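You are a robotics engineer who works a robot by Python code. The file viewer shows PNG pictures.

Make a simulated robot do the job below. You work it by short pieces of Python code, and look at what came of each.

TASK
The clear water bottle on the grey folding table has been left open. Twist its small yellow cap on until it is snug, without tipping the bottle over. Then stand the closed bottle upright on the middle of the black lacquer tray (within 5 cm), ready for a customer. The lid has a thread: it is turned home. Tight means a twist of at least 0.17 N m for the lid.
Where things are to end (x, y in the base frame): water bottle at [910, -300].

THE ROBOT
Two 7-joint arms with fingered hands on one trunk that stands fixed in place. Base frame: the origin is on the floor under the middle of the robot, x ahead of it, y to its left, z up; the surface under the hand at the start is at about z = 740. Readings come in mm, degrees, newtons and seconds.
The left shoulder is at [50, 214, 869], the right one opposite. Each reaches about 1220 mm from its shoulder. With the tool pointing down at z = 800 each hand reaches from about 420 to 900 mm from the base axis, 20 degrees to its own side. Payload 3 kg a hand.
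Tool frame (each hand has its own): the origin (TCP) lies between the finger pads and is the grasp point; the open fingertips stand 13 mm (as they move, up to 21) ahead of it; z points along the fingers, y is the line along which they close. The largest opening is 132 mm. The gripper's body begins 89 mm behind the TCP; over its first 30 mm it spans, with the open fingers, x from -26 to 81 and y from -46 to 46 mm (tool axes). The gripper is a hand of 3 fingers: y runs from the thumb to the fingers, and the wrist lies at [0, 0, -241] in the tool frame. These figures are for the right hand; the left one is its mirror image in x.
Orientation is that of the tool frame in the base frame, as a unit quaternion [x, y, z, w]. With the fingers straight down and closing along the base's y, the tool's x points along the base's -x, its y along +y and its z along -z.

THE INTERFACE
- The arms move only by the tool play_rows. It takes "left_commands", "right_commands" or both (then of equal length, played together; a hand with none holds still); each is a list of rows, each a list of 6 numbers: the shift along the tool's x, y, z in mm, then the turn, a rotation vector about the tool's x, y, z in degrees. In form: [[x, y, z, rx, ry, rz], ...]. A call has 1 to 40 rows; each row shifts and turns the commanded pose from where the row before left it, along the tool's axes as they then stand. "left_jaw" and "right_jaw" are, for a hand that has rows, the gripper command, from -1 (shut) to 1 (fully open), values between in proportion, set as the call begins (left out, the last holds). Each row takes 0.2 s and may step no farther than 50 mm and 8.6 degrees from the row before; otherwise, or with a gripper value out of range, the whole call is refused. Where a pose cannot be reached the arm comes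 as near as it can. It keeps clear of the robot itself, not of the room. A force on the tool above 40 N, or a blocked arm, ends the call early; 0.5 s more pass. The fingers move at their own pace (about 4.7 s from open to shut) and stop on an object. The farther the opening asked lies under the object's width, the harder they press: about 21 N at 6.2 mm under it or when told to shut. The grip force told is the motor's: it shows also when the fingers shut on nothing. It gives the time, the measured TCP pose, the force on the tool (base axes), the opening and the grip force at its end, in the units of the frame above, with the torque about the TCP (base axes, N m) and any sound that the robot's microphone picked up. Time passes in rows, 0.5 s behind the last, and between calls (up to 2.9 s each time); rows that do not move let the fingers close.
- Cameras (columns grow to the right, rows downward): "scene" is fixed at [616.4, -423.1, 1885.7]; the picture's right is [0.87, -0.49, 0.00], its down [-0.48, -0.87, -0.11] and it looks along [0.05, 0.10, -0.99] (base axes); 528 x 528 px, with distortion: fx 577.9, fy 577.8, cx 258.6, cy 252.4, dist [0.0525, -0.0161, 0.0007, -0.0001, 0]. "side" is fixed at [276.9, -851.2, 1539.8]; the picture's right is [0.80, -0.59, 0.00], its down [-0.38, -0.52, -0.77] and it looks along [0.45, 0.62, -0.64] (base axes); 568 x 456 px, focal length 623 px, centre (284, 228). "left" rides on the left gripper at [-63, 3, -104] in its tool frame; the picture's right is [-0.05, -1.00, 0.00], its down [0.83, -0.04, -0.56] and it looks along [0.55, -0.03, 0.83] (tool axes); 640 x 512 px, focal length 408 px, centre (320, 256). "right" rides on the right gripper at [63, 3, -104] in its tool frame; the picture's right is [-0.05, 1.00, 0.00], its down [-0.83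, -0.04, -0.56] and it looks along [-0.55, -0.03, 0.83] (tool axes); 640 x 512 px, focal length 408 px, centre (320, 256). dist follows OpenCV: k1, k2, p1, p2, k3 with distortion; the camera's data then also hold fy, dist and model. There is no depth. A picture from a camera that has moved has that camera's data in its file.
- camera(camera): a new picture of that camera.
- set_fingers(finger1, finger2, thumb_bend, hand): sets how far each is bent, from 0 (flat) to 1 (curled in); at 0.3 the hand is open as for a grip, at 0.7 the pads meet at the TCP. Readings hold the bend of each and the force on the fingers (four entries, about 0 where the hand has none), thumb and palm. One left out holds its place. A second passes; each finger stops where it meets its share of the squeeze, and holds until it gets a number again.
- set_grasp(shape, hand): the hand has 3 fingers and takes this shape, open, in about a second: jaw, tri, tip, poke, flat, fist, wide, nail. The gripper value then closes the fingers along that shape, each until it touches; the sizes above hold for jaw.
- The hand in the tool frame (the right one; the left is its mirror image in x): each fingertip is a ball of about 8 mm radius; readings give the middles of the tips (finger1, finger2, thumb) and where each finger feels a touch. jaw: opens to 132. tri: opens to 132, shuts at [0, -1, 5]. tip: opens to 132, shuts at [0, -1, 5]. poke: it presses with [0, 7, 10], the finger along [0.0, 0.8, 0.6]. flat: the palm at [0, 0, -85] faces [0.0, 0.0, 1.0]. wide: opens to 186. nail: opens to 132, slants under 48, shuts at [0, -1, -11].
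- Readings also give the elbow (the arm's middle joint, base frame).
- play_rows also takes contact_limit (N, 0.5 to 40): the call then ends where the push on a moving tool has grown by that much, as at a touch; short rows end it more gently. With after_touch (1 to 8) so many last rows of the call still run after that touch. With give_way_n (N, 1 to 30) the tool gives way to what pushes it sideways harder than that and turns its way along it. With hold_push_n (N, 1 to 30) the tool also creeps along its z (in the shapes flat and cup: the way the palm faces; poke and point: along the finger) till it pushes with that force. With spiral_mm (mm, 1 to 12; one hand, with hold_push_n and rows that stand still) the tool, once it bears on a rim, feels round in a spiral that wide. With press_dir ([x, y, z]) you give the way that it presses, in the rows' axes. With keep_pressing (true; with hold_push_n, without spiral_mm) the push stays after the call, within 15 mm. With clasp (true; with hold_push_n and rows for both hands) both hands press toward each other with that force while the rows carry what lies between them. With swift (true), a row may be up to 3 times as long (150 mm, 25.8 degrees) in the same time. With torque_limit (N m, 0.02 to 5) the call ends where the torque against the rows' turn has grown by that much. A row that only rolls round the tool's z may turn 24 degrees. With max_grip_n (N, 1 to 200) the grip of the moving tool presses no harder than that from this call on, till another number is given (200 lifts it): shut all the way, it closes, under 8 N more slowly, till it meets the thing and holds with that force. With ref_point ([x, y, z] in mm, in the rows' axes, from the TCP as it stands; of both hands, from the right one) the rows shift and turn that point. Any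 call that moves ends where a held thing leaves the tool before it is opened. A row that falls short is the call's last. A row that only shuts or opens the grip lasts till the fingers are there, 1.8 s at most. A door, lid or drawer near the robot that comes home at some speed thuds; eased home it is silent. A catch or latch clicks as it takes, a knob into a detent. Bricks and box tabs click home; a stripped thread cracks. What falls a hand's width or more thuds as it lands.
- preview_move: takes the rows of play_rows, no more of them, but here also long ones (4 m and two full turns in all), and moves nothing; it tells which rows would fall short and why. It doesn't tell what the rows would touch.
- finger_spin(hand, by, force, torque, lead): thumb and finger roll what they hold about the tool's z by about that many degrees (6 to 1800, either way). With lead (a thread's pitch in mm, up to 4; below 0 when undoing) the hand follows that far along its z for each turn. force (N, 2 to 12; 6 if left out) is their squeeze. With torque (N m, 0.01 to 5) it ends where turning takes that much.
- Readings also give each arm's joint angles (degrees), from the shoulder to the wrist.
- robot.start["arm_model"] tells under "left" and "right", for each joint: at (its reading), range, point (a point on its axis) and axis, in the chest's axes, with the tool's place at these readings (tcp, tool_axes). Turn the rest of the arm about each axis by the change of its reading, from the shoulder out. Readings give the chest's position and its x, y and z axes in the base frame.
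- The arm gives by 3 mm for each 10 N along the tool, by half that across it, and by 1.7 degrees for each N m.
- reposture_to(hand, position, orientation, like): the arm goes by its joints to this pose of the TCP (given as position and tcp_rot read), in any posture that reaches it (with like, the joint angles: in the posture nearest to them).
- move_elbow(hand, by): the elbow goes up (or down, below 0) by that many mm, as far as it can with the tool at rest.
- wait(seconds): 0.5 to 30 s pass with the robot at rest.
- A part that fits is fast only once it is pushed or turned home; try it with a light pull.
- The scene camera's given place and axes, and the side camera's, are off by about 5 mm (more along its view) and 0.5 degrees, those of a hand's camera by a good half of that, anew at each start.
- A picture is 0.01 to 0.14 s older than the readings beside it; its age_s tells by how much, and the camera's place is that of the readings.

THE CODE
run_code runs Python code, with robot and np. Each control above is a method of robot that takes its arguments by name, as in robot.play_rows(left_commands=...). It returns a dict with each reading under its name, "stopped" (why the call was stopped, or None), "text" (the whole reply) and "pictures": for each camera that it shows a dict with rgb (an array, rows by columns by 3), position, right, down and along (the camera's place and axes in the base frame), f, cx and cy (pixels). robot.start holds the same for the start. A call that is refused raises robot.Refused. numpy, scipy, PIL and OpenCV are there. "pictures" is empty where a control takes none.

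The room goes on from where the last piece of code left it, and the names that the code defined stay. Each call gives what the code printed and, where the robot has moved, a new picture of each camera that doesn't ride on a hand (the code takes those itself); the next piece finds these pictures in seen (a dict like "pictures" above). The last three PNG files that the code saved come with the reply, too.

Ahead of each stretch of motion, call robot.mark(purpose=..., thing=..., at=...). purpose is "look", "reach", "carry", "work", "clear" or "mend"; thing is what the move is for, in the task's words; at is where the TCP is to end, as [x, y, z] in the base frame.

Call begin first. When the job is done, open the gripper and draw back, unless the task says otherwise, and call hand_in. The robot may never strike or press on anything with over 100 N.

Request:
begin()

```text
The code runs in /workdir/runs/start0.
t: 0.0
left_position: [532.8, -18.4, 1115.3]
left_tcp_rot: [0.214, 0.977, 0.001, 0.0]
left_contact_force: [-0.5, -0.6, 0.3]
left_wrist_torque: [0.0, -0.01, 0.0]
left_grip_width: 131.9
left_gripper_force: 0.0
left_shape: jaw
left_bend: [0.3, 0.3, 0.3]
left_finger forces: [0.0, 0.1, 0.1, 0.0, 0.0, 0.0]
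left_fingertips: [[-12.8, 73.9, 5.0], [11.6, 74.1, 5.4], [-0.1, -74.7, 3.6]]
left_joint angles: [-26.0, 7.1, 0.3, 16.1, -0.5, 31.5, 91.1]
left_elbow: [308.0, 88.2, 1443.7]
right_position: [415.2, -474.3, 1167.8]
right_tcp_rot: [0.215, 0.977, 0.0, 0.0]
right_contact_force: [0.4, -0.6, 0.3]
right_wrist_torque: [-0.04, 0.0, 0.01]
right_grip_width: 131.8
right_gripper_force: 0.1
right_shape: jaw
right_bend: [0.3, 0.3, 0.3]
right_finger forces: [0.0, 0.0, 0.0, 0.0, 0.0, 0.0]
right_fingertips: [[11.9, 74.3, 5.2], [-11.8, 74.0, 4.8], [-0.4, -75.2, 3.9]]
right_joint angles: [35.0, 2.8, 0.3, 18.4, -0.5, 32.7, -100.4]
right_elbow: [213.1, -329.8, 1485.8]
chest position: [0.1, -0.3, 953.7]
chest axes: [[1.0, 0.0, 0.0], [0.0, 1.0, 0.0], [0.0, 0.0, 1.0]]
at 0 s; pictures: scene, side
```

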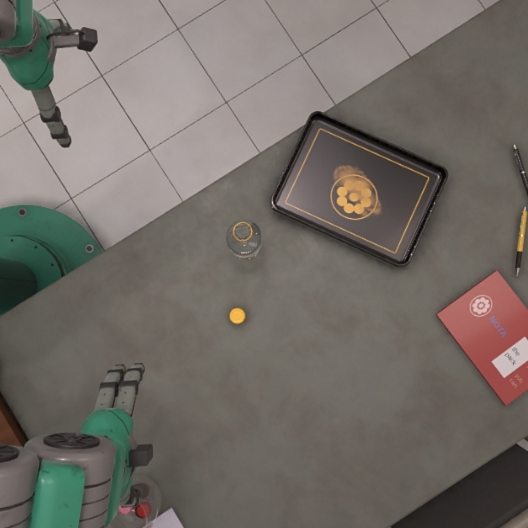

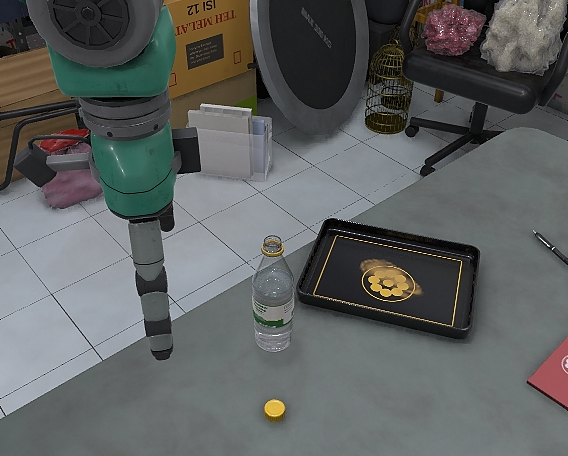

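```python
import numpy as np, cv2, json
from PIL import Image
from scipy.spatial.transform import Rotation as R
S=robot.start
print(S.keys())
for k,v in S['pictures'].items():
    print(k,{a:b for a,b in v.items() if a!='rgb'})
print(json.dumps(S['arm_model'],default=str))
def crop(p,x0,y0,x1,y1,s,name):
    im=Image.fromarray(np.asarray(p['rgb']).astype(np.uint8)).crop((x0,y0,x1,y1)).resize(((x1-x0)*s,(y1-y0)*s),Image.BICUBIC); im.save(name)
crop(S['pictures']['scene'],200,205,290,335,8,'a.png')
crop(S['pictures']['side'],230,225,320,430,5,'b.png')
```

```text
dict_keys(['stopped', 'text', 't', 'left_position', 'left_tcp_rot', 'left_contact_force', 'left_wrist_torque', 'left_grip_width', 'left_gripper_force', 'left_shape', 'left_bend', 'left_finger forces', 'left_fingertips', 'left_joint angles', 'left_elbow', 'right_position', 'right_tcp_rot', 'right_contact_force', 'right_wrist_torque', 'right_grip_width', 'right_gripper_force', 'right_shape', 'right_bend', 'right_finger forces', 'right_fingertips', 'right_joint angles', 'right_elbow', 'chest position', 'chest axes', 'pictures', 'arm_model'])
scene {'position': array([ 616.4, -423.1, 1885.7]), 'right': array([ 0.8744, -0.4851,  0.    ]), 'down': array([-0.4823, -0.8693, -0.1087]), 'along': array([ 0.0527,  0.095 , -0.9941]), 'f': 577.9, 'cx': 258.6, 'cy': 252.4, 'fy': 577.8, 'dist': array([ 0.0525, -0.0161,  0.0007, -0.0001,  0.    ]), 'model': 'radial', 'age_s': 0.048}
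right {'position': array([ 359.6, -443.7, 1270.8]), 'right': array([4.655e-01, 8.851e-01, 7.000e-04]), 'down': array([ 0.736 , -0.3875,  0.5552]), 'along': array([ 0.4917, -0.2579, -0.8317]), 'f': 407.8, 'cx': 320.0, 'cy': 256.0, 'age_s': 0.052}
left {'position': array([ 592.4,  -40.8, 1220.9]), 'right': array([-0.3703, -0.9289, -0.0013]), 'down': array([-0.7728,  0.3074,  0.5552]), 'along': array([-0.5152,  0.2066, -0.8317]), 'f': 407.8, 'cx': 320.0, 'cy': 256.0, 'age_s': 0.032}
side {'position': array([ 276.9, -851.2, 1539.8]), 'right': array([ 0.8045, -0.594 ,  0.    ]), 'down': array([-0.382 , -0.5174, -0.7657]), 'along': array([ 0.4548,  0.616 , -0.6431]), 'f': 622.9, 'cx': 284.0, 'cy': 228.0, 'age_s': 0.038}
{"left": {"at": [-26.04, 7.08, 0.27, 16.1, -0.49, 31.46, 91.09], "range": [[-141.0, 141.0], [-24.0, 37.0], [-36.0, 36.0], [-17.0, 37.0], [-164.0, 164.0], [-39.0, 39.0], [-172.0, 172.0]], "point": [[50.0, 213.8, -85.0], [75.0, 201.5, 148.6], [124.5, 177.7, 289.9], [309.9, 89.9, 492.3], [377.9, 57.0, 498.1], [533.0, -18.0, 404.0], [533.0, -18.0, 344.0]], "axis": [[0.0, 0.0, 1.0], [1.317, 2.6954, 0.0], [-1.6749, 0.8184, 0.7244], [1.7439, 3.5997, -0.0347], [-0.8976, 0.4341, -0.0762], [1.3062, 2.7007, -0.0002], [0.0003, -0.0001, 1.0]], "slides": [false, false, false, false, false, false, false], "tcp": [532.9, -18.0, 162.6], "tool_axes": [[-0.9083, 0.4183, 0.0003], [0.4183, 0.9083, -0.0001], [-0.0003, 0.0001, -1.0]]}, "right": {"at": [34.96, 2.75, 0.25, 18.43, -0.51, 32.67, -100.38], "range": [[-141.0, 141.0], [-24.0, 37.0], [-36.0, 36.0], [-17.0, 37.0], [-164.0, 164.0], [-39.0, 39.0], [-172.0, 172.0]], "point": [[50.0, -213.7, -85.0], [58.9, -220.0, 151.1], [76.6, -232.7, 301.0], [211.7, -330.0, 530.9], [273.1, -373.1, 541.4], [415.9, -473.5, 455.1], [415.9, -473.5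, 395.1]], "axis": [[0.0, 0.0, -1.0], [1.7192, 2.4585, 0.0], [1.622, -1.1343, -0.2873], [2.2964, 3.275, 0.0352], [0.8101, -0.5695, 0.1392], [1.7254, 2.4542, 0.0], [0.0001, -0.0001, -1.0]], "slides": [false, false, false, false, false, false, false], "tcp": [415.9, -473.5, 213.8], "tool_axes": [[-0.9083, 0.4183, -0.0001], [0.4183, 0.9083, 0.0], [0.0001, -0.0001, -1.0]]}}
at 0 s; pictures: a.png, b.png
```

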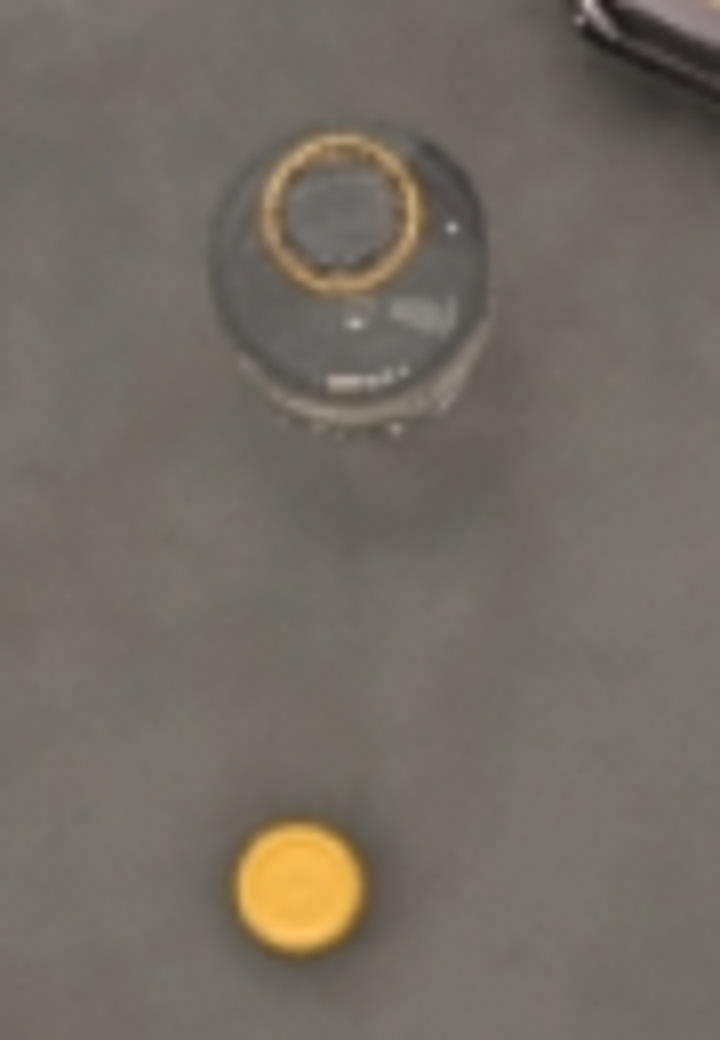

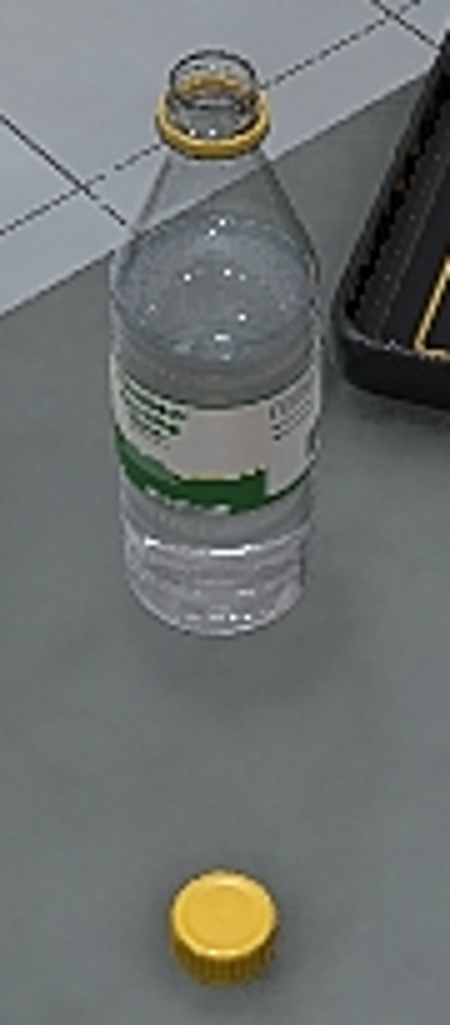

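```python
def ray(p,u,v):
    if 'dist' in p and p['dist'] is not None:
        K=np.array([[p['f'],0,p['cx']],[0,p.get('fy',p['f']),p['cy']],[0,0,1.]])
        x,y=cv2.undistortPoints(np.array([[[u,v]]],float),K,np.array(p['dist'],float))[0,0]
    else:
        x=(u-p['cx'])/p['f'];y=(v-p['cy'])/p['f']
    d=np.array(p['along'])+x*np.array(p['right'])+y*np.array(p['down'])
    return np.array(p['position'],float),d/np.linalg.norm(d)
def proj(p,X):
    X=np.atleast_2d(np.array(X,float))-p['position']
    z=X@p['along'];x=X@p['right']/z;y=X@p['down']/z
    if 'dist' in p and p['dist'] is not None:
        k1,k2,p1,p2,k3=p['dist'];r2=x*x+y*y;f=1+k1*r2+k2*r2*r2+k3*r2**3
        x,y=x*f+2*p1*x*y+p2*(r2+2*x*x),y*f+p1*(r2+2*y*y)+2*p2*x*y
    return np.c_[p['cx']+p['f']*x,p['cy']+p.get('fy',p['f'])*y]
def onz(p,u,v,z):
    o,d=ray(p,u,v);return o+d*(z-o[2])/d[2]
def tri(*rs):
    A=np.zeros((3,3));b=np.zeros(3)
    for o,d in rs:
        M=np.eye(3)-np.outer(d,d);A+=M;b+=M@o
    X=np.linalg.solve(A,b)
    return X,[round(float(np.linalg.norm(np.cross(X-o,d))),2) for o,d in rs]
np.set_printoptions(precision=2,suppress=True)
P0=S['pictures'];sc=P0['scene'];sd=P0['side']
def c2p(x,y,x0,y0,s): return x0+x/s-0.5,y0+y/s-0.5
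print('ring',tri(ray(sc,*c2p(342,213,200,205,8)),ray(sd,*c2p(214,116,230,225,5))))
print('cap',tri(ray(sc,*c2p(299,886,200,205,8)),ray(sd,*c2p(224,912,230,225,5))))
print('tray',tri(ray(sc,354,196),ray(sd,388,283)))
for k in ['left','right']: Image.fromarray(P0[k]['rgb']).save(k+'.png')
crop(sd,284,200,500,350,4,'b.png')
```

```text
ring (array([ 664.15, -290.09,  930.04]), [4.58, 4.58])
cap (array([ 582.87, -404.55,  736.46]), [4.65, 4.65])
tray (array([ 907.63, -309.18,  727.14]), [5.38, 5.38])
at 0 s; pictures: left.png, right.png, b.png
```

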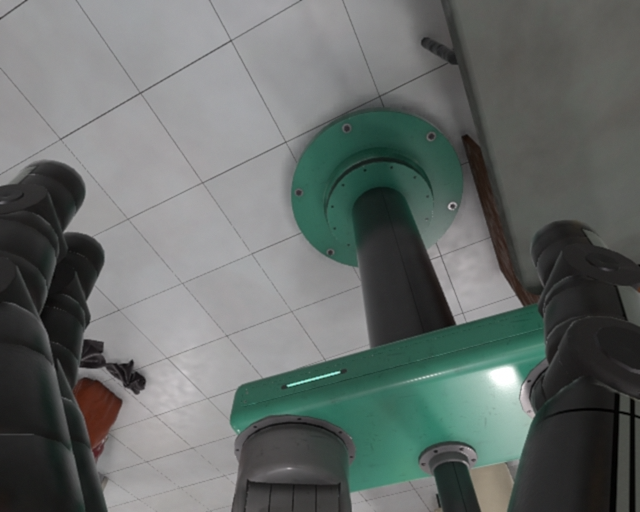

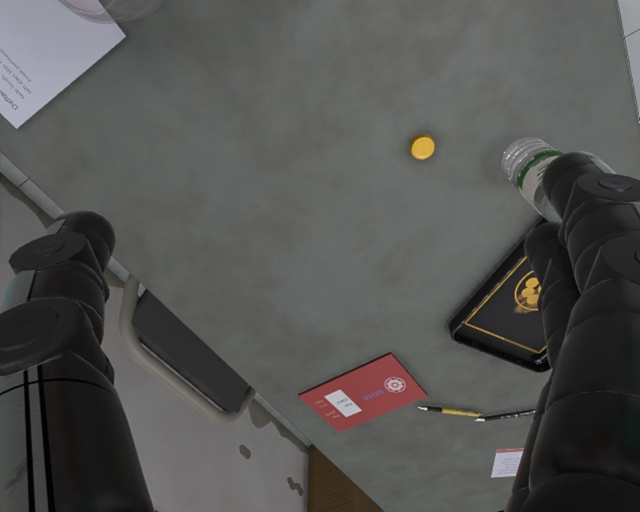

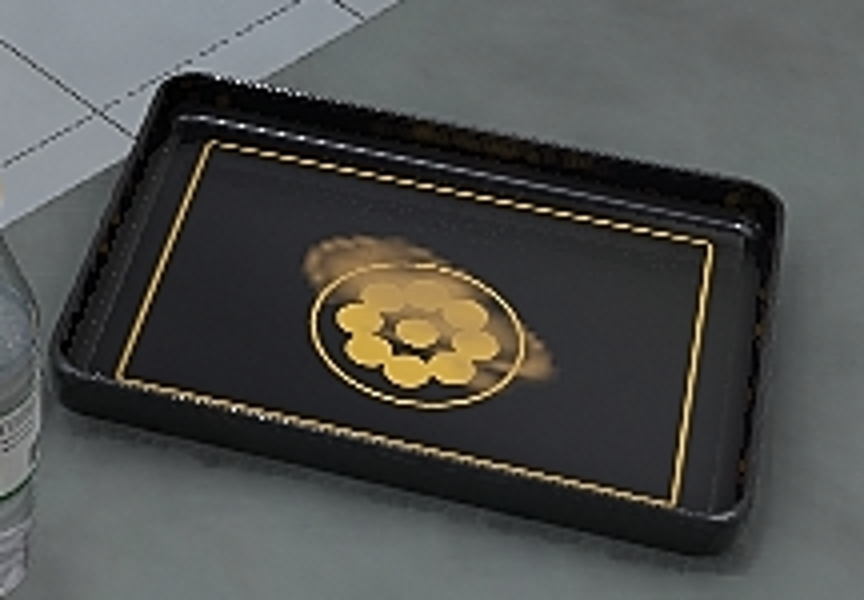

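```python
def avgpic(cam,n=6):
    ps=[robot.camera(camera=cam) for _ in range(n)]
    ps=[p['pictures'][cam] for p in ps]
    p=dict(ps[0]);p['rgbf']=np.mean([q['rgb'].astype(float) for q in ps],0);p['rgb']=p['rgbf'].round().astype(np.uint8)
    return p
r=robot.camera(camera='scene');print(r.keys(), r.get('t'))
print(np.abs(r['pictures']['scene']['rgb'].astype(float)-sc['rgb']).mean())
crop(sc,264,100,528,420,4,'a.png')
crop(P0['right'],280,120,600,450,4,'b.png')
crop(sd,440,200,568,456,4,'c.png')
```

```text
dict_keys(['stopped', 'text', 'taken', 'pictures']) None
0.8140196950566269
at 0 s; pictures: a.png, b.png, c.png
```

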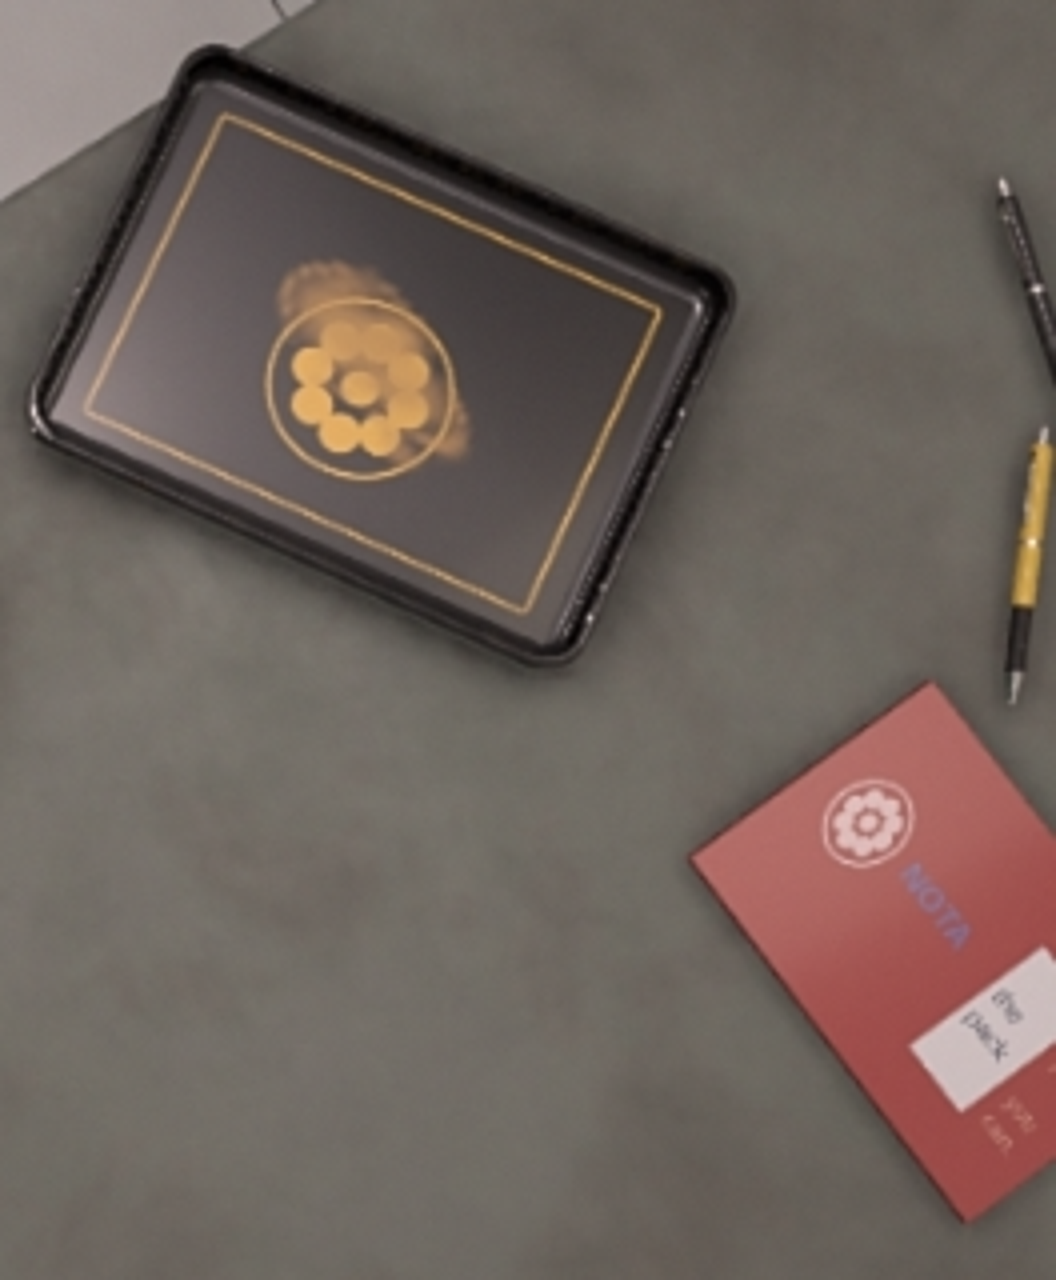

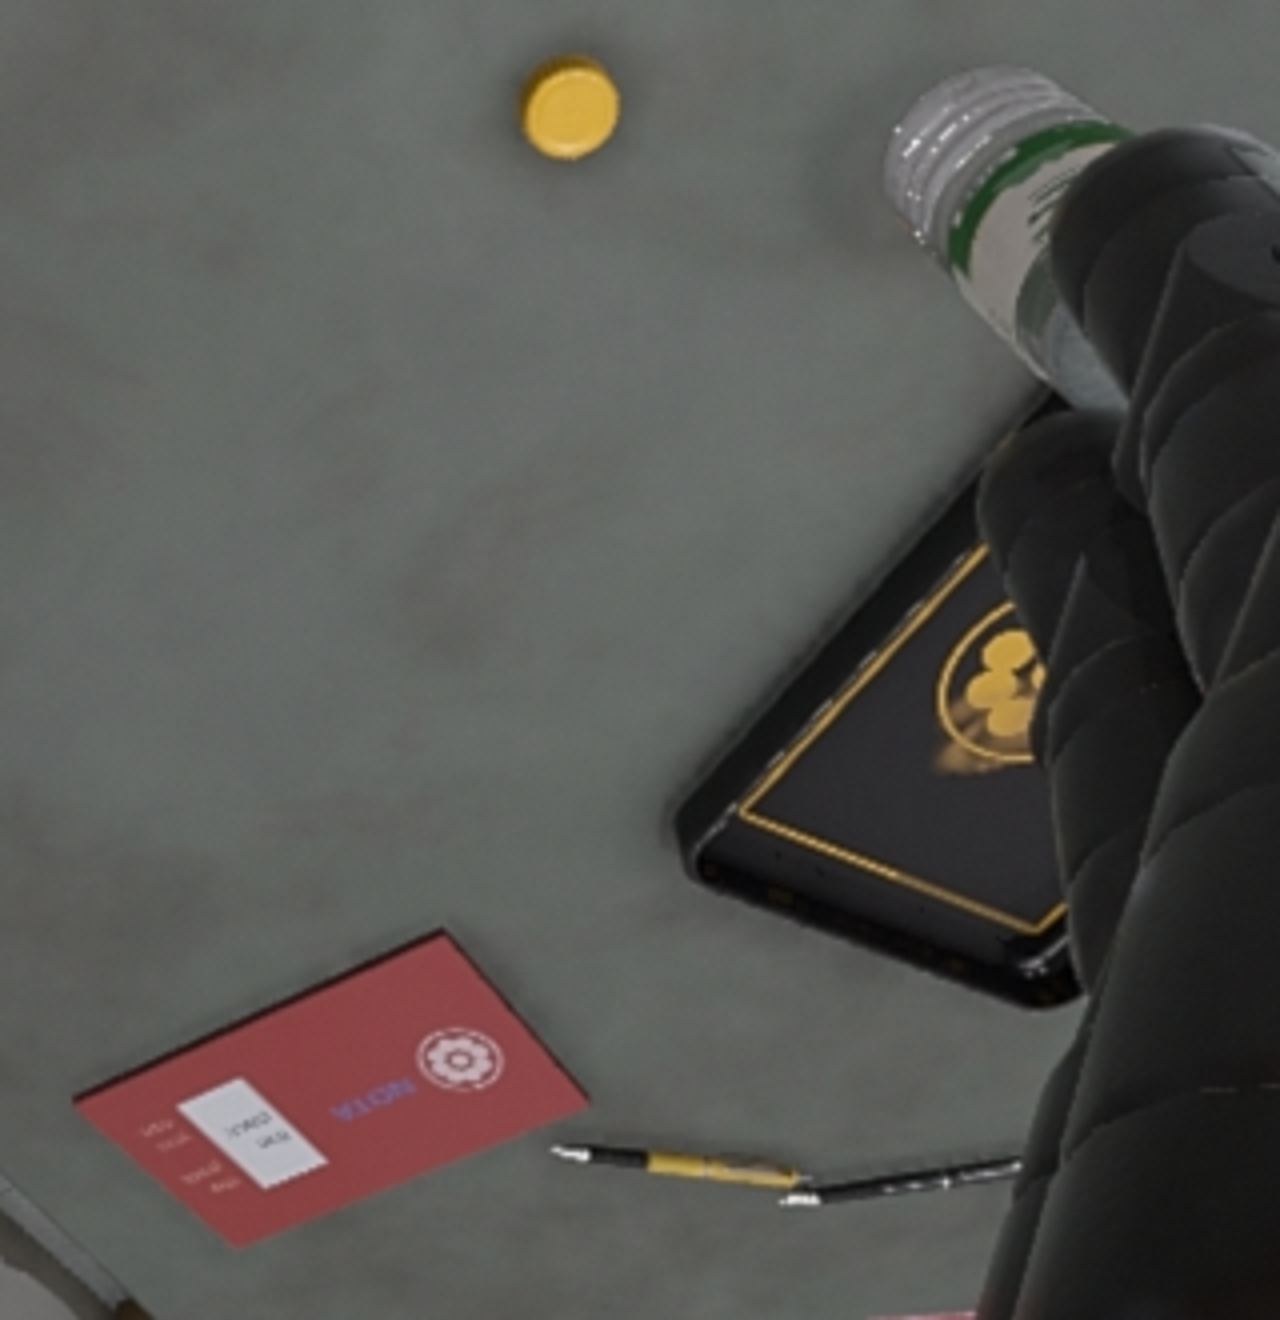

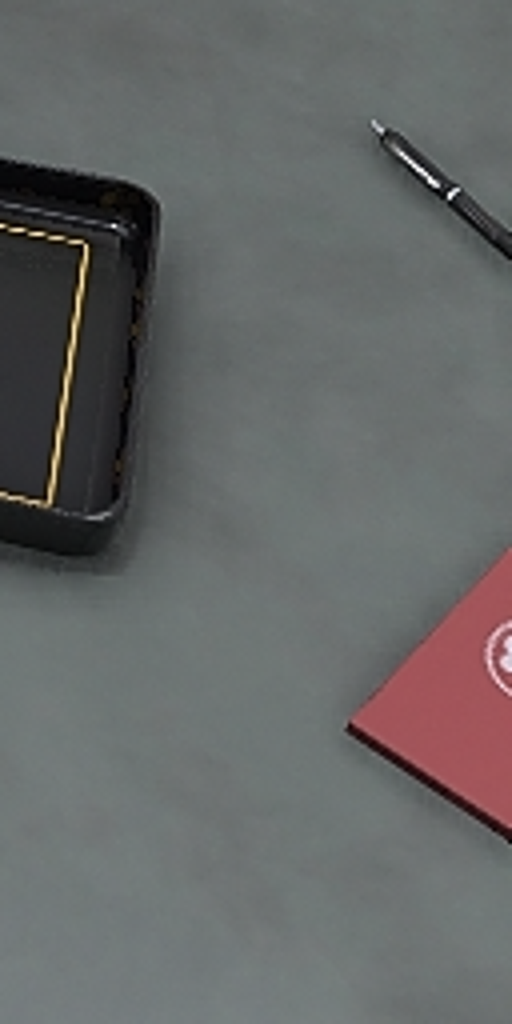

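```python
from PIL import ImageDraw
def pose(r,h): return np.array(r[h+'_position'],float),R.from_quat(r[h+'_tcp_rot'])
def tips(r,h):
    p,Rr=pose(r,h);return p+Rr.apply(np.array(r[h+'_fingertips']))
def cropm(p,x0,y0,x1,y1,s,name,pts=(),balls=(),curves=(),gamma=1.0):
    a=(255*(np.asarray(p['rgb'])/255.)**gamma).astype(np.uint8)
    im=Image.fromarray(a).crop((x0,y0,x1,y1)).resize(((x1-x0)*s,(y1-y0)*s),Image.BICUBIC)
    d=ImageDraw.Draw(im)
    T=lambda uv:((uv[0]+0.5-x0)*s,(uv[1]+0.5-y0)*s)
    for X in pts:
        x,y=T(proj(p,X)[0]);d.line((x-6,y,x+6,y),fill='red');d.line((x,y-6,x,y+6),fill='red')
    for X,rad in balls:
        x,y=T(proj(p,X)[0]);rr=rad*p['f']/((X-p['position'])@p['along'])*s
        d.ellipse((x-rr,y-rr,x+rr,y+rr),outline='red')
    for C in curves:
        d.line([T(uv) for uv in proj(p,C)],fill='cyan')
    if name: im.save(name)
    return im
b=[(X,8) for h in('left','right') for X in tips(S,h)]
cropm(sc,20,90,110,160,8,'a.png',balls=b)
cropm(sc,85,350,165,420,8,'b.png',balls=b)
cropm(sd,120,190,200,370,6,'c.png',balls=b)
```

```text
at 0 s; pictures: a.png, b.png, c.png
```

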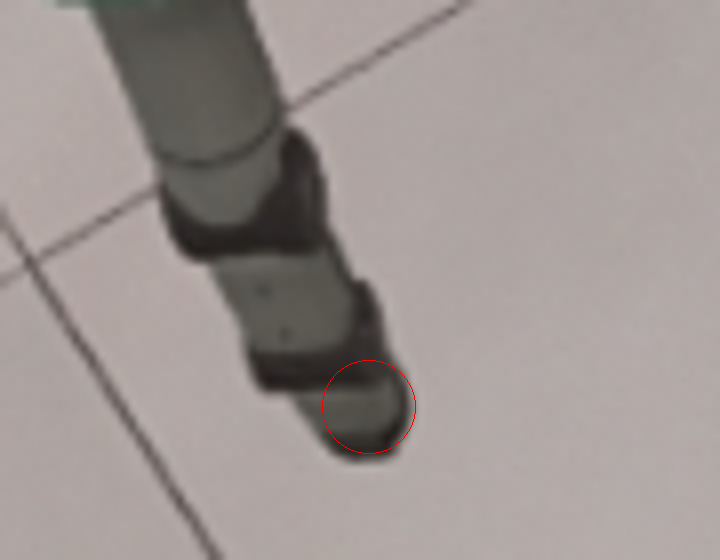

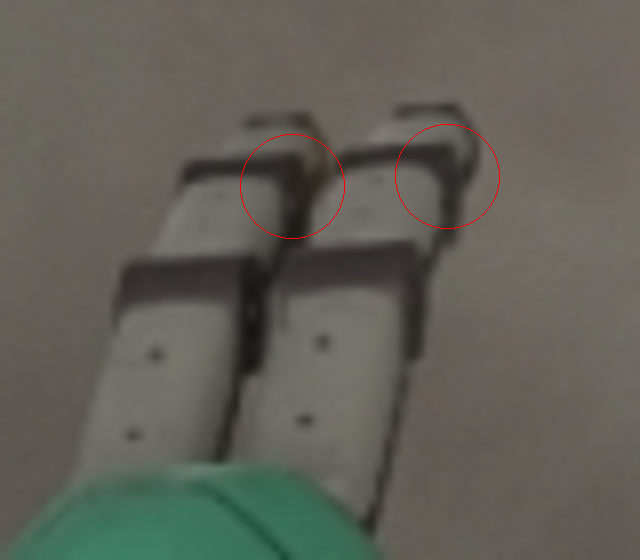

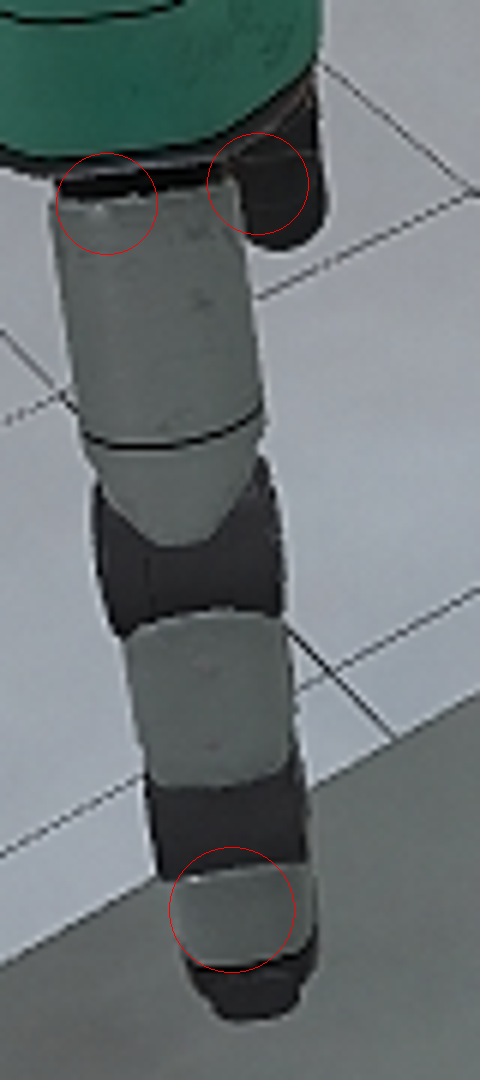

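```python
from scipy.optimize import least_squares
views={'sc0':('scene',sc),'sd0':('side',sd),'r0':('right',P0['right'])}
obs=[]
def add(view,crop_,d,sig=0.5):
    for k,(x,y) in d.items(): obs.append((view,k,np.array(c2p(x,y,*crop_)),sig))
add('sc0',(264,100,4),dict(A=(224,116),B=(660,311),C=(526,611),D=(87,411),T=(360,389),N1=(692,859),N2=(932,682),N3=(965,1222),LG=(868,823),L1=(911,1046),L2=(962,1111),PR=(1037,289)))
add('sd0',(284,200,4),dict(A=(211,143),B=(711,243),C=(674,504),D=(120,377),T=(414,333)))
add('sd0',(440,200,4),dict(N1=(348,722),PR=(453,193)))
add('r0',(280,120,4),dict(C=(743,813),B=(1038,931),N1=(443,934),N2=(591,1106),N3=(75,1103),LG=(460,1059),L1=(243,1077),L2=(177,1106),PR=(945,1182),cap=(572,113)))
add('sc0',(200,205,8),dict(ring=(342,213),cap=(299,886)),0.3)
add('sd0',(230,225,5),dict(ring=(214,116),cap=(224,912)),0.4)
fixed={'lth':tips(S,'left')[2],'rth':tips(S,'right')[2],'rf2':tips(S,'right')[1]}
add('sc0',(20,90,8),dict(lth=(360,415)),1.2)
add('sd0',(120,190,6),dict(rth=(250,960),rf2=(278,200)),1.5)
cams=['scene','side','right','left']
def corr(p,e):
    q=dict(p);M=np.array([p['right'],p['down'],p['along']]).T
    u,_,vt=np.linalg.svd(M);M=u@vt
    q['position']=p['position']+M@e[:3];M2=M@R.from_rotvec(np.radians(e[3:])).as_matrix()
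    q['right'],q['down'],q['along']=M2.T
    return q
def bundle(zpri={},verbose=True):
    names=sorted({k for _,k,_,_ in obs if k not in fixed})
    X0=[tri(*[ray(views[v][1],*uv) for v,k,uv,_ in obs if k==n])[0] for n in names]
    def f(x):
        E={c:x[6*i:6*i+6] for i,c in enumerate(cams)};X=dict(zip(names,x[24:].reshape(-1,3)));X.update(fixed)
        V={v:corr(p,E[c]) for v,(c,p) in views.items()}
        res=[(proj(V[v],X[k])[0]-uv)/s for v,k,uv,s in obs]
        for c in cams:
            k=1 if c in('scene','side') else 0.55
            res.append(E[c]/(k*np.array([3,3,5,.3,.3,.3])))
        for n,(z,s) in zpri.items(): res.append([(X[n][2]-z)/s])
        for n in 'ABCD': res.append([(X[n][2]-X['T'][2])/0.3])
        for n in ['N2','N3','LG','L1','L2']: res.append([(X[n][2]-X['N1'][2])/0.3])
        return np.concatenate(res)
    s=least_squares(f,np.r_[np.zeros(24),np.ravel(X0)])
    sg=np.sqrt(np.diag(np.linalg.inv(s.jac.T@s.jac)))
    E={c:s.x[6*i:6*i+6] for i,c in enumerate(cams)};X=dict(zip(names,s.x[24:].reshape(-1,3)))
    if verbose:
        print('chi2',2*s.cost,len(s.fun)-len(s.x))
        for c in cams: print(c,E[c])
        for i,n in enumerate(names): print(n,X[n],sg[24+3*i:27+3*i])
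        for i,o in enumerate(obs):
            if np.abs(s.fun[2*i:2*i+2]).max()>1.8: print('res',o[:2],s.fun[2*i:2*i+2])
    return E,X
E,X=bundle()
E,X=bundle({'T':(744,4)})
```

```text
chi2 19.727462862478195 39
scene [ 1.91 -1.01 -5.   -0.07  0.12 -0.2 ]
side [-1.9  -3.18  4.17  0.11 -0.2  -0.15]
right [1.85 0.71 0.56 0.02 0.03 0.13]
left [-0. -0. -0.  0.  0. -0.]
A [ 913.06 -152.68  739.44] [3.14 2.55 4.23]
B [1056.34 -347.47  739.46] [3.96 2.16 4.23]
C [ 920.13 -447.37  739.41] [3.26 1.86 4.21]
D [ 777.41 -252.29  739.46] [2.48 2.12 4.22]
L1 [ 974.97 -719.93  740.68] [3.68 2.47 4.23]
L2 [ 979.77 -758.58  740.68] [3.73 2.62 4.23]
LG [1013.1  -618.47  740.69] [3.81 2.21 4.23]
N1 [ 928.26 -592.45  740.68] [3.35 1.99 4.22]
N2 [1077.16 -573.68  740.72] [4.14 2.2  4.23]
N3 [ 953.42 -803.4   740.68] [3.64 2.78 4.23]
PR [1224.69 -429.06  741.28] [5.27 2.31 4.89]
T [ 902.92 -308.96  739.44] [3.1  2.07 4.22]
cap [ 582.87 -405.33  747.43] [1.66 1.6  3.8 ]
ring [ 663.51 -290.15  936.83] [1.55 1.58 2.61]
chi2 20.34602659174065 40
scene [ 1.97 -1.15 -4.49 -0.1   0.1  -0.19]
side [-1.93 -2.75  4.58  0.17 -0.21 -0.16]
right [ 1.76  0.9   0.11 -0.01  0.03  0.14]
left [ 0.  0.  0. -0. -0. -0.]
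A [ 911.79 -153.6   741.83] [2.68 2.26 2.91]
B [1054.62 -347.93  741.85] [3.28 2.07 2.91]
C [ 918.75 -447.57  741.79] [2.72 1.84 2.9 ]
D [ 776.47 -252.98  741.85] [2.16 1.92 2.9 ]
L1 [ 973.53 -719.43  742.91] [3.17 2.38 3.12]
L2 [ 978.32 -757.99  742.91] [3.23 2.5  3.12]
LG [1011.58 -618.22  742.92] [3.26 2.19 3.11]
N1 [ 926.92 -592.26  742.91] [2.87 1.97 3.1 ]
N2 [1075.48 -573.55  742.95] [3.52 2.19 3.12]
N3 [ 952.03 -802.69  742.91] [3.16 2.62 3.12]
PR [1222.4  -429.32  743.82] [4.36 2.28 3.65]
T [ 901.64 -309.51  741.83] [2.62 1.95 2.89]
cap [ 582.49 -405.57  749.33] [1.58 1.56 2.91]
ring [ 663.05 -290.53  938.06] [1.43 1.5  2.09]
at 0 s; pictures: none, as the robot has not moved
```

```python
def circ(c,z,r,n=60):
    t=np.linspace(0,2*np.pi,n);return np.c_[c[0]+r*np.cos(t),c[1]+r*np.sin(t),np.full(n,z)]
B=X['ring'];C=X['cap']
cv=[circ(B,738,29),circ(B,800,30.5),circ(B,840,30.5),circ(B,880,30.5),circ(B,938,16.5),circ(B,954,12.5),circ(C,749.3,16),circ(C,737,16)]
cropm(corr(sd,E['side']),235,225,315,430,6,'a.png',curves=cv)
cropm(corr(P0['right'],E['right']),395,120,620,240,5,'b.png',curves=cv)
AM=S['arm_model'];chest=np.array(S['chest position'])
def fk(h,q):
    m=AM[h];pts=np.array(m['point']+[m['tcp']],float);ax=np.array(m['axis'],float);M=np.array(m['tool_axes']).T
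    for i in range(7):
        Rr=R.from_rotvec(ax[i]*np.radians(q[i]-m['at'][i])).as_matrix()
        pts[i+1:]=(pts[i+1:]-pts[i])@Rr.T+pts[i];ax[i+1:]=ax[i+1:]@Rr.T;M=Rr@M
    return pts+chest,R.from_matrix(M)
def ik(h,p,Rr,q0):
    rg=np.array(AM[h]['range']);w=np.linalg.norm(AM[h]['axis'],axis=1)
    def f(q):
        pts,M=fk(h,q);return np.r_[pts[-1]-p,300*(M*Rr.inv()).as_rotvec(),0.02*w*(q-q0)]
    s=least_squares(f,np.clip(q0,rg[:,0]+.01,rg[:,1]-.01),bounds=(rg[:,0],rg[:,1]))
    return s.x,np.linalg.norm(s.fun[:6])
def torows(p0,R0,poses):
    rows=[]
    for p,Rr in poses:
        rows.append([float(v) for v in np.r_[R0.inv().apply(p-p0),np.degrees((R0.inv()*Rr).as_rotvec())]]);p0,R0=p,Rr
    return rows
def ease(n,a=0.25,b=0.25):
    t=(np.arange(n)+0.5)/n;v=np.minimum(1,np.minimum(t/a if a else 1,(1-t)/b if b else 1))*np.ones(n);return np.cumsum(v)/v.sum()
def bez(P,s):
    P=[np.array(p,float) for p in P]
    while len(P)>1:P=[a*(1-s)+b*s for a,b in zip(P,P[1:])]
    return P[0]
def path(P,R0,R1,n,a=0.25,b=0.25,rv=None):
    ss=np.linspace(0,1,400);Q=np.array([bez(P,s) for s in ss]);L=np.r_[0,np.cumsum(np.linalg.norm(np.diff(Q,axis=0),axis=1))]
    if rv is None: rv=(R1*R0.inv()).as_rotvec()
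    return [(bez(P,np.interp(e*L[-1],L,ss)),R.from_rotvec(rv*e)*R0) for e in ease(n,a,b)]
def side_R(a):
    a=np.radians(a);return R.from_matrix(np.array([[0,0,-1],[-np.sin(a),np.cos(a),0],[np.cos(a),np.sin(a),0]]).T)
def down_R(yx):
    a=np.radians(yx);return R.from_matrix(np.array([[np.cos(a),np.sin(a),0],[np.sin(a),-np.cos(a),0],[0,0,-1]]).T)
def chk(h,poses,q,every=3):
    for i,(p,Rr) in enumerate(poses):
        q,e=ik(h,p,Rr,np.array(q))
        if i%every==0 or i==len(poses)-1: pts,_=fk(h,q);print(i,p,'q',q.round(0),round(e,1),'elb',pts[3].round(0),'wr',pts[5].round(0))
    return q
def mx(rows): r=np.array(rows);return np.linalg.norm(r[:,:3],axis=1).max(),np.linalg.norm(r[:,3:],axis=1).max()
aL=-42;RL=side_R(aL);zL=RL.apply([0,0,1])
pL,RL0=pose(S,'left')
G=np.r_[B[:2],832]-8*zL
pre=G-85*zL
pl=path([pL,pre-130*zL+[0,0,20],pre],RL0,RL,15)
q=chk('left',pl+[(G,RL)],S['left_joint angles'])
RT=side_R(-33);GT=np.array([912,-300,836])-8*RT.apply([0,0,1])
pl2=path([G,G+[0,0,90],GT+[0,0,90],GT],RL,RT,12)
chk('left',pl2,q)
rows=torows(pL,RL0,pl+[(G,RL)]+pl2);print(mx(rows[:15]))
print(robot.preview_move(left_commands=rows)['text'])
```

```text
0 [ 532.26  -20.29 1111.27] q [-26.   7.   0.  17.  -0.  31.  91.] 0.0 elb [ 308.   89. 1447.] wr [ 528.  -18. 1353.]
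3 [ 525.82  -49.68 1051.09] q [-28.   6.   1.  22.   1.  19.  90.] 0.0 elb [ 295.   88. 1455.] wr [ 467.  -10. 1282.]
6 [524.02 -98.69 962.98] q [-34.  10.   3.  28.  -1.  -1.  88.] 0.0 elb [ 349.   49. 1398.] wr [ 397.   -4. 1145.]
9 [ 539.53 -156.88  882.47] q [-40.  18.   5.  27.  -5. -16.  89.] 0.0 elb [ 410.  -28. 1244.] wr [369. -20. 984.]
12 [ 581.3  -216.19  835.89] q [-43.  24.   4.  22.  -7. -22.  91.] 0.0 elb [ 412.  -66. 1116.] wr [401. -57. 854.]
15 [ 657.1  -285.17  832.  ] q [-43.  26.   3.  15.  -7. -16.  93.] 0.0 elb [ 404.  -77. 1080.] wr [ 478. -124.  832.]
0 [ 657.45 -285.19  837.74] q [-43.  25.   3.  15.  -7. -16.  93.] 0.0 elb [ 404.  -77. 1086.] wr [ 478. -124.  838.]
3 [ 712.78 -287.52  890.3 ] q [-41.  24.   3.  13.  -8. -12.  94.] 0.0 elb [ 415.  -64. 1118.] wr [ 527. -134.  890.]
6 [ 814.92 -291.83  899.78] q [-34.  27.  -0.   4. -13.  -3. 102.] 0.0 elb [ 426.  -42. 1041.] wr [ 621. -148.  900.]
9 [ 899.62 -295.4   858.03] q [-29.  31.  -2.  -2.  -5.   3.  95.] 66.4 elb [426. -12. 971.] wr [ 641. -139.  888.]
11 [ 905.29 -295.64  836.  ] q [-29.  31.  -1.  -2.  -4.   3.  94.] 77.5 elb [424. -10. 961.] wr [ 638. -135.  874.]
(np.float64(33.64063360385589), np.float64(8.106686524631543))
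left hand would fall short: row 9, 10, 11, 12, 13, 14, 15, 16 (row 9: joint 4 at its end (1 is at the shoulder); short by 30.0 mm and 7.0 degrees; another posture of the arm reaches the last pose)
left fingertips at the last pose, as now bent (base frame): [[950.0, -237.0, 849.0], [950.0, -237.0, 825.0], [868.0, -361.0, 838.0]]
at 0 s; pictures: scene, side, a.png, b.png
```

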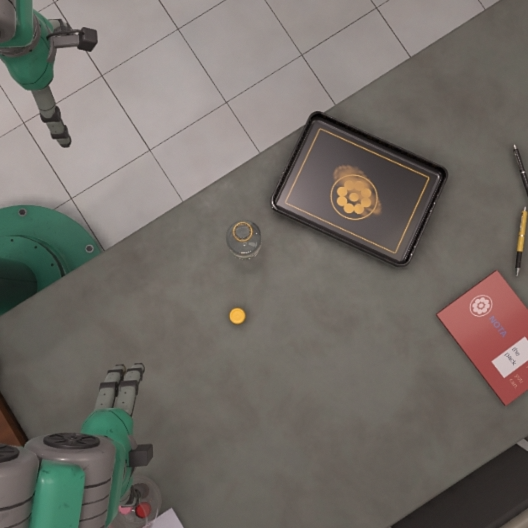

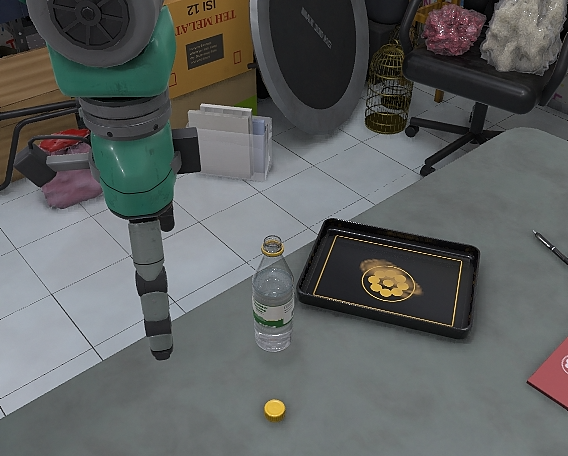

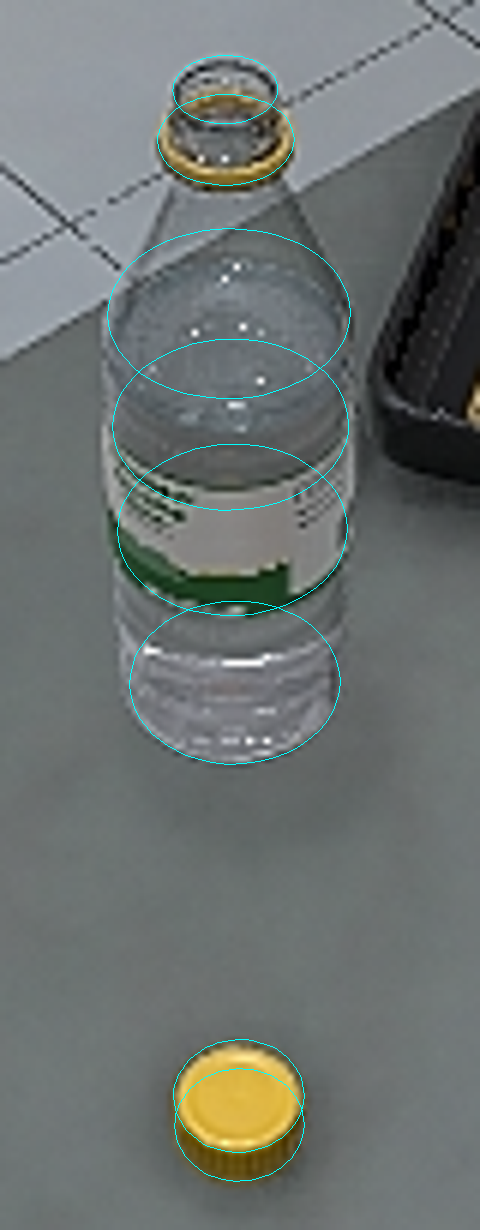

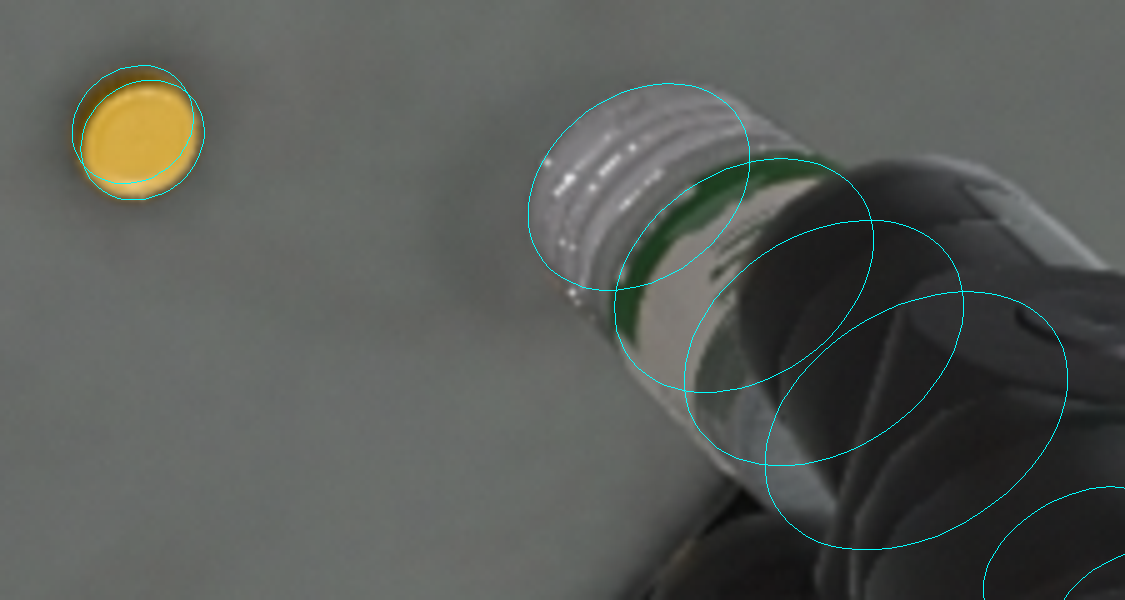

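```python
def prev(h,p0,R0,poses):
    r=robot.preview_move(**{h+'_commands':torows(p0,R0,poses)});return r
r=prev('left',pL,RL0,[(G,RL)]);print({k:v for k,v in r.items()})
for a in(-20,-30,-42,-55,-70):
    Ra=side_R(a);z=Ra.apply([0,0,1]);Ga=np.r_[B[:2],835]-8*z
    for back in (0,40,60,85):
        print(a,back,prev('left',pL,RL0,[(Ga-back*z,Ra)])['text'].split('\n')[0])
for a in(-20,-31,-42):
    Ra=side_R(a);z=Ra.apply([0,0,1]);Ga=np.array([912,-300,838])-8*z
    print('tray',a,prev('left',pL,RL0,[(G,RL),(Ga,Ra)])['text'].split('\n')[0])
```

```text
{'stopped': None, 'text': 'every row is in reach\nleft fingertips at the last pose, as now bent (base frame): [[710.0, -234.0, 845.0], [710.0, -234.0, 821.0], [610.0, -344.0, 834.0]]', 'every row is in reach': '', 'left fingertips at the last pose, as now bent (base frame)': [[710.0, -234.0, 845.0], [710.0, -234.0, 821.0], [610.0, -344.0, 834.0]], 'pictures': {}}
-20 0 every row is in reach
-20 40 every row is in reach
-20 60 every row is in reach
-20 85 every row is in reach
-30 0 every row is in reach
-30 40 every row is in reach
-30 60 every row is in reach
-30 85 every row is in reach
-42 0 every row is in reach
-42 40 every row is in reach
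-42 60 every row is in reach
-42 85 left hand would fall short: row 1 (row 1: joint 4 at its end (1 is at the shoulder); short by 97.0 mm and 25.0 degrees; another posture of the arm reaches the last pose)
-55 0 every row is in reach
-55 40 every row is in reach
-55 60 every row is in reach
-55 85 every row is in reach
-70 0 every row is in reach
-70 40 every row is in reach
-70 60 every row is in reach
-70 85 every row is in reach
tray -20 every row is in reach
tray -31 every row is in reach
tray -42 every row is in reach
at 0 s; pictures: scene, side
```

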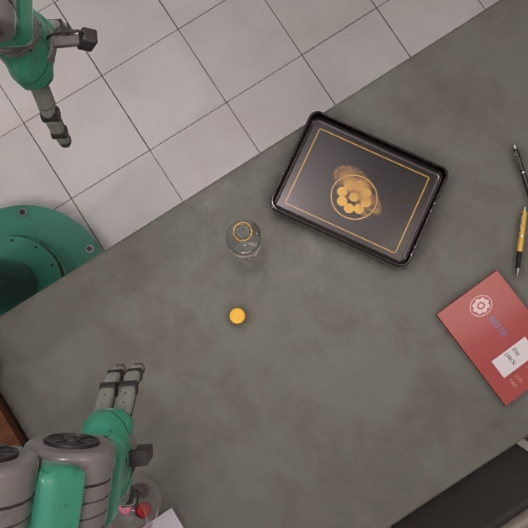

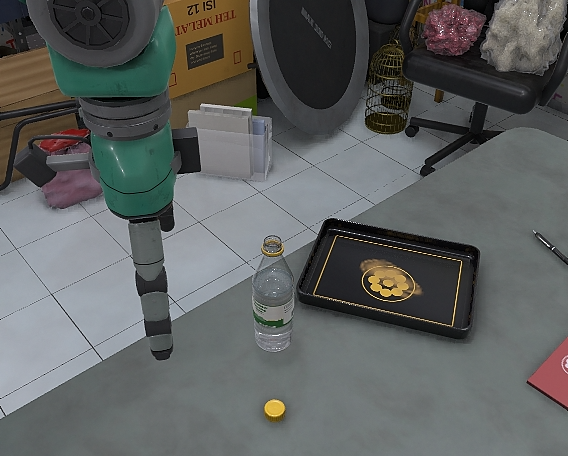

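```python
for aL in(-55,-62,-70):
    RL=side_R(aL);zL=RL.apply([0,0,1])
    G=np.r_[B[:2],835]-8*zL;pre=G-75*zL+[0,0,5]
    pl=path([pL,pre-110*zL+[0,0,25],pre],RL0,RL,16)
    RT=side_R(-45);GT=np.array([912,-300,838])-8*RT.apply([0,0,1])
    pl2=path([G,G+[0,0,90],GT+[0,0,90],GT],RL,RT,12)
    allp=pl+[(G,RL)]+pl2+[(GT-130*RT.apply([0,0,1])+[0,0,40],RT)]
    print(aL,mx(torows(pL,RL0,pl)),prev('left',pL,RL0,allp)['text'].split('\n')[0])
pR,RR0=pose(S,'right')
pr=[(np.r_[C[:2],900],down_R(220)),(np.r_[C[:2],755],down_R(230)),(np.r_[C[:2],950],down_R(235)),(np.r_[B[:2],1000],down_R(245)),(np.r_[B[:2],965],down_R(245))]+[(np.r_[B[:2],965],down_R(245-15*i)) for i in range(1,26)]
print(prev('right',pR,RR0,pr)['text'])
pr=pr[:5]+[(np.r_[B[:2],965],down_R(245+3*i)) for i in range(1,12)]
print(prev('right',pR,RR0,pr)['text'])
```

```text
-55 (np.float64(30.31114342451573), np.float64(7.830438859682322)) every row is in reach
-62 (np.float64(30.19161680111683), np.float64(7.993568321216198)) every row is in reach
-70 (np.float64(30.228254974375893), np.float64(8.215539096354169)) every row is in reach
right hand would fall short: row 28, 29, 30 (row 28: joint 7 at its end (1 is at the shoulder); short by 0.0 mm and 3.0 degrees; another posture of the arm reaches the last pose)
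right fingertips at the last pose, as now bent (base frame): [[599.0, -251.0, 960.0], [614.0, -233.0, 960.0], [721.0, -338.0, 961.0]]
right hand would fall short: row 12, 13, 14, 15, 16 (row 12: joint 7 at its end (1 is at the shoulder); short by 0.0 mm and 4.0 degrees; another posture of the arm reaches the last pose)
right fingertips at the last pose, as now bent (base frame): [[592.0, -312.0, 960.0], [588.0, -288.0, 960.0], [738.0, -279.0, 961.0]]
at 0 s; pictures: scene, side
```

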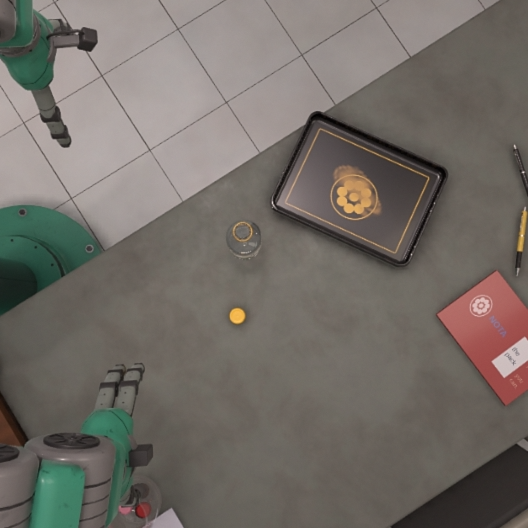

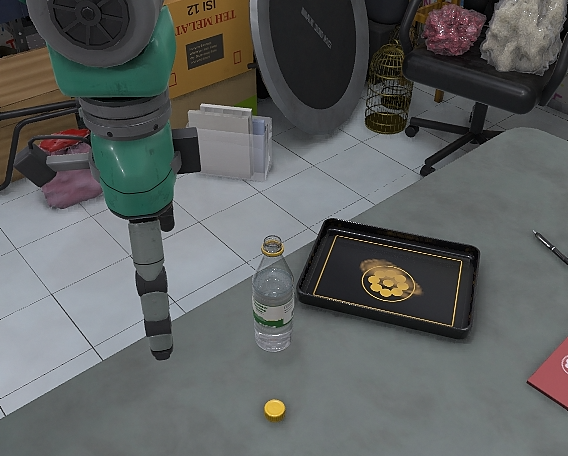

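```python
aL=-62;RL=side_R(aL);zL=RL.apply([0,0,1])
G=np.r_[B[:2],835]-8*zL;pre=G-75*zL+[0,0,5]
pl=path([pL,pre-110*zL+[0,0,25],pre],RL0,RL,16)
jaw=lambda w:w/66.-1
robot.mark(purpose='reach',thing='water bottle',at=[float(v) for v in G])
r=robot.play_rows(left_commands=torows(pL,RL0,pl),left_jaw=jaw(96))
cmdL=pl[-1]
print(r['text']);print(cmdL[0],cmdL[1].as_quat(),r['pictures'].keys())
r1=r
l1=robot.camera(camera='left')['pictures']['left']
cv=[circ(B,738,29),circ(B,805,32.5),circ(B,850,32.5),circ(C,749.3,15.5),circ(C,737,15.5)]
cropm(l1,0,0,640,512,2,'a.png',curves=cv,balls=[(x,8) for x in tips(r,'left')],pts=[X[k] for k in X if k not in('ring',)])
```

```text
t: 3.7
left_position: [623.8, -217.0, 841.4]
left_tcp_rot: [0.364, 0.604, -0.367, 0.607]
left_contact_force: [-0.4, 0.0, -0.1]
left_wrist_torque: [-0.03, 0.01, -0.03]
left_grip_width: 93.3
left_gripper_force: 0.0
left_shape: jaw
left_bend: [0.41, 0.41, 0.42]
left_finger forces: [0.1, 0.0, 0.1, 0.0, 0.0, 0.0]
left_fingertips: [[-12.8, 55.1, 5.0], [12.3, 55.6, 4.9], [0.6, -57.3, 3.8]]
left_joint angles: [-30.5, 20.3, 25.7, 29.3, -75.5, -23.4, 77.5]
left_elbow: [472.6, 168.7, 1052.7]
right_position: [415.2, -474.4, 1167.9]
right_tcp_rot: [0.215, 0.977, 0.0, 0.0]
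right_contact_force: [-0.6, -0.1, 0.3]
right_wrist_torque: [0.02, 0.0, 0.01]
right_grip_width: 131.8
right_gripper_force: 0.1
right_shape: jaw
right_bend: [0.3, 0.3, 0.3]
right_finger forces: [0.0, 0.1, 0.0, 0.0, 0.0, 0.0]
right_fingertips: [[11.9, 74.3, 5.2], [-11.8, 74.0, 4.8], [-0.4, -75.2, 3.9]]
right_joint angles: [35.0, 2.8, 0.3, 18.4, -0.5, 32.7, -100.4]
right_elbow: [213.1, -329.8, 1485.8]
left joints allow a turn about the tool's z of: [250.0, -90.0]
chest position: [0.1, -0.3, 953.7]
chest axes: [[1.0, 0.0, 0.0], [0.0, 1.0, 0.0], [0.0, 0.0, 1.0]]
[ 624.08 -217.24  840.  ] [ 0.36  0.61 -0.36  0.61] dict_keys([])
at 4 s; pictures: scene, side, a.png
```

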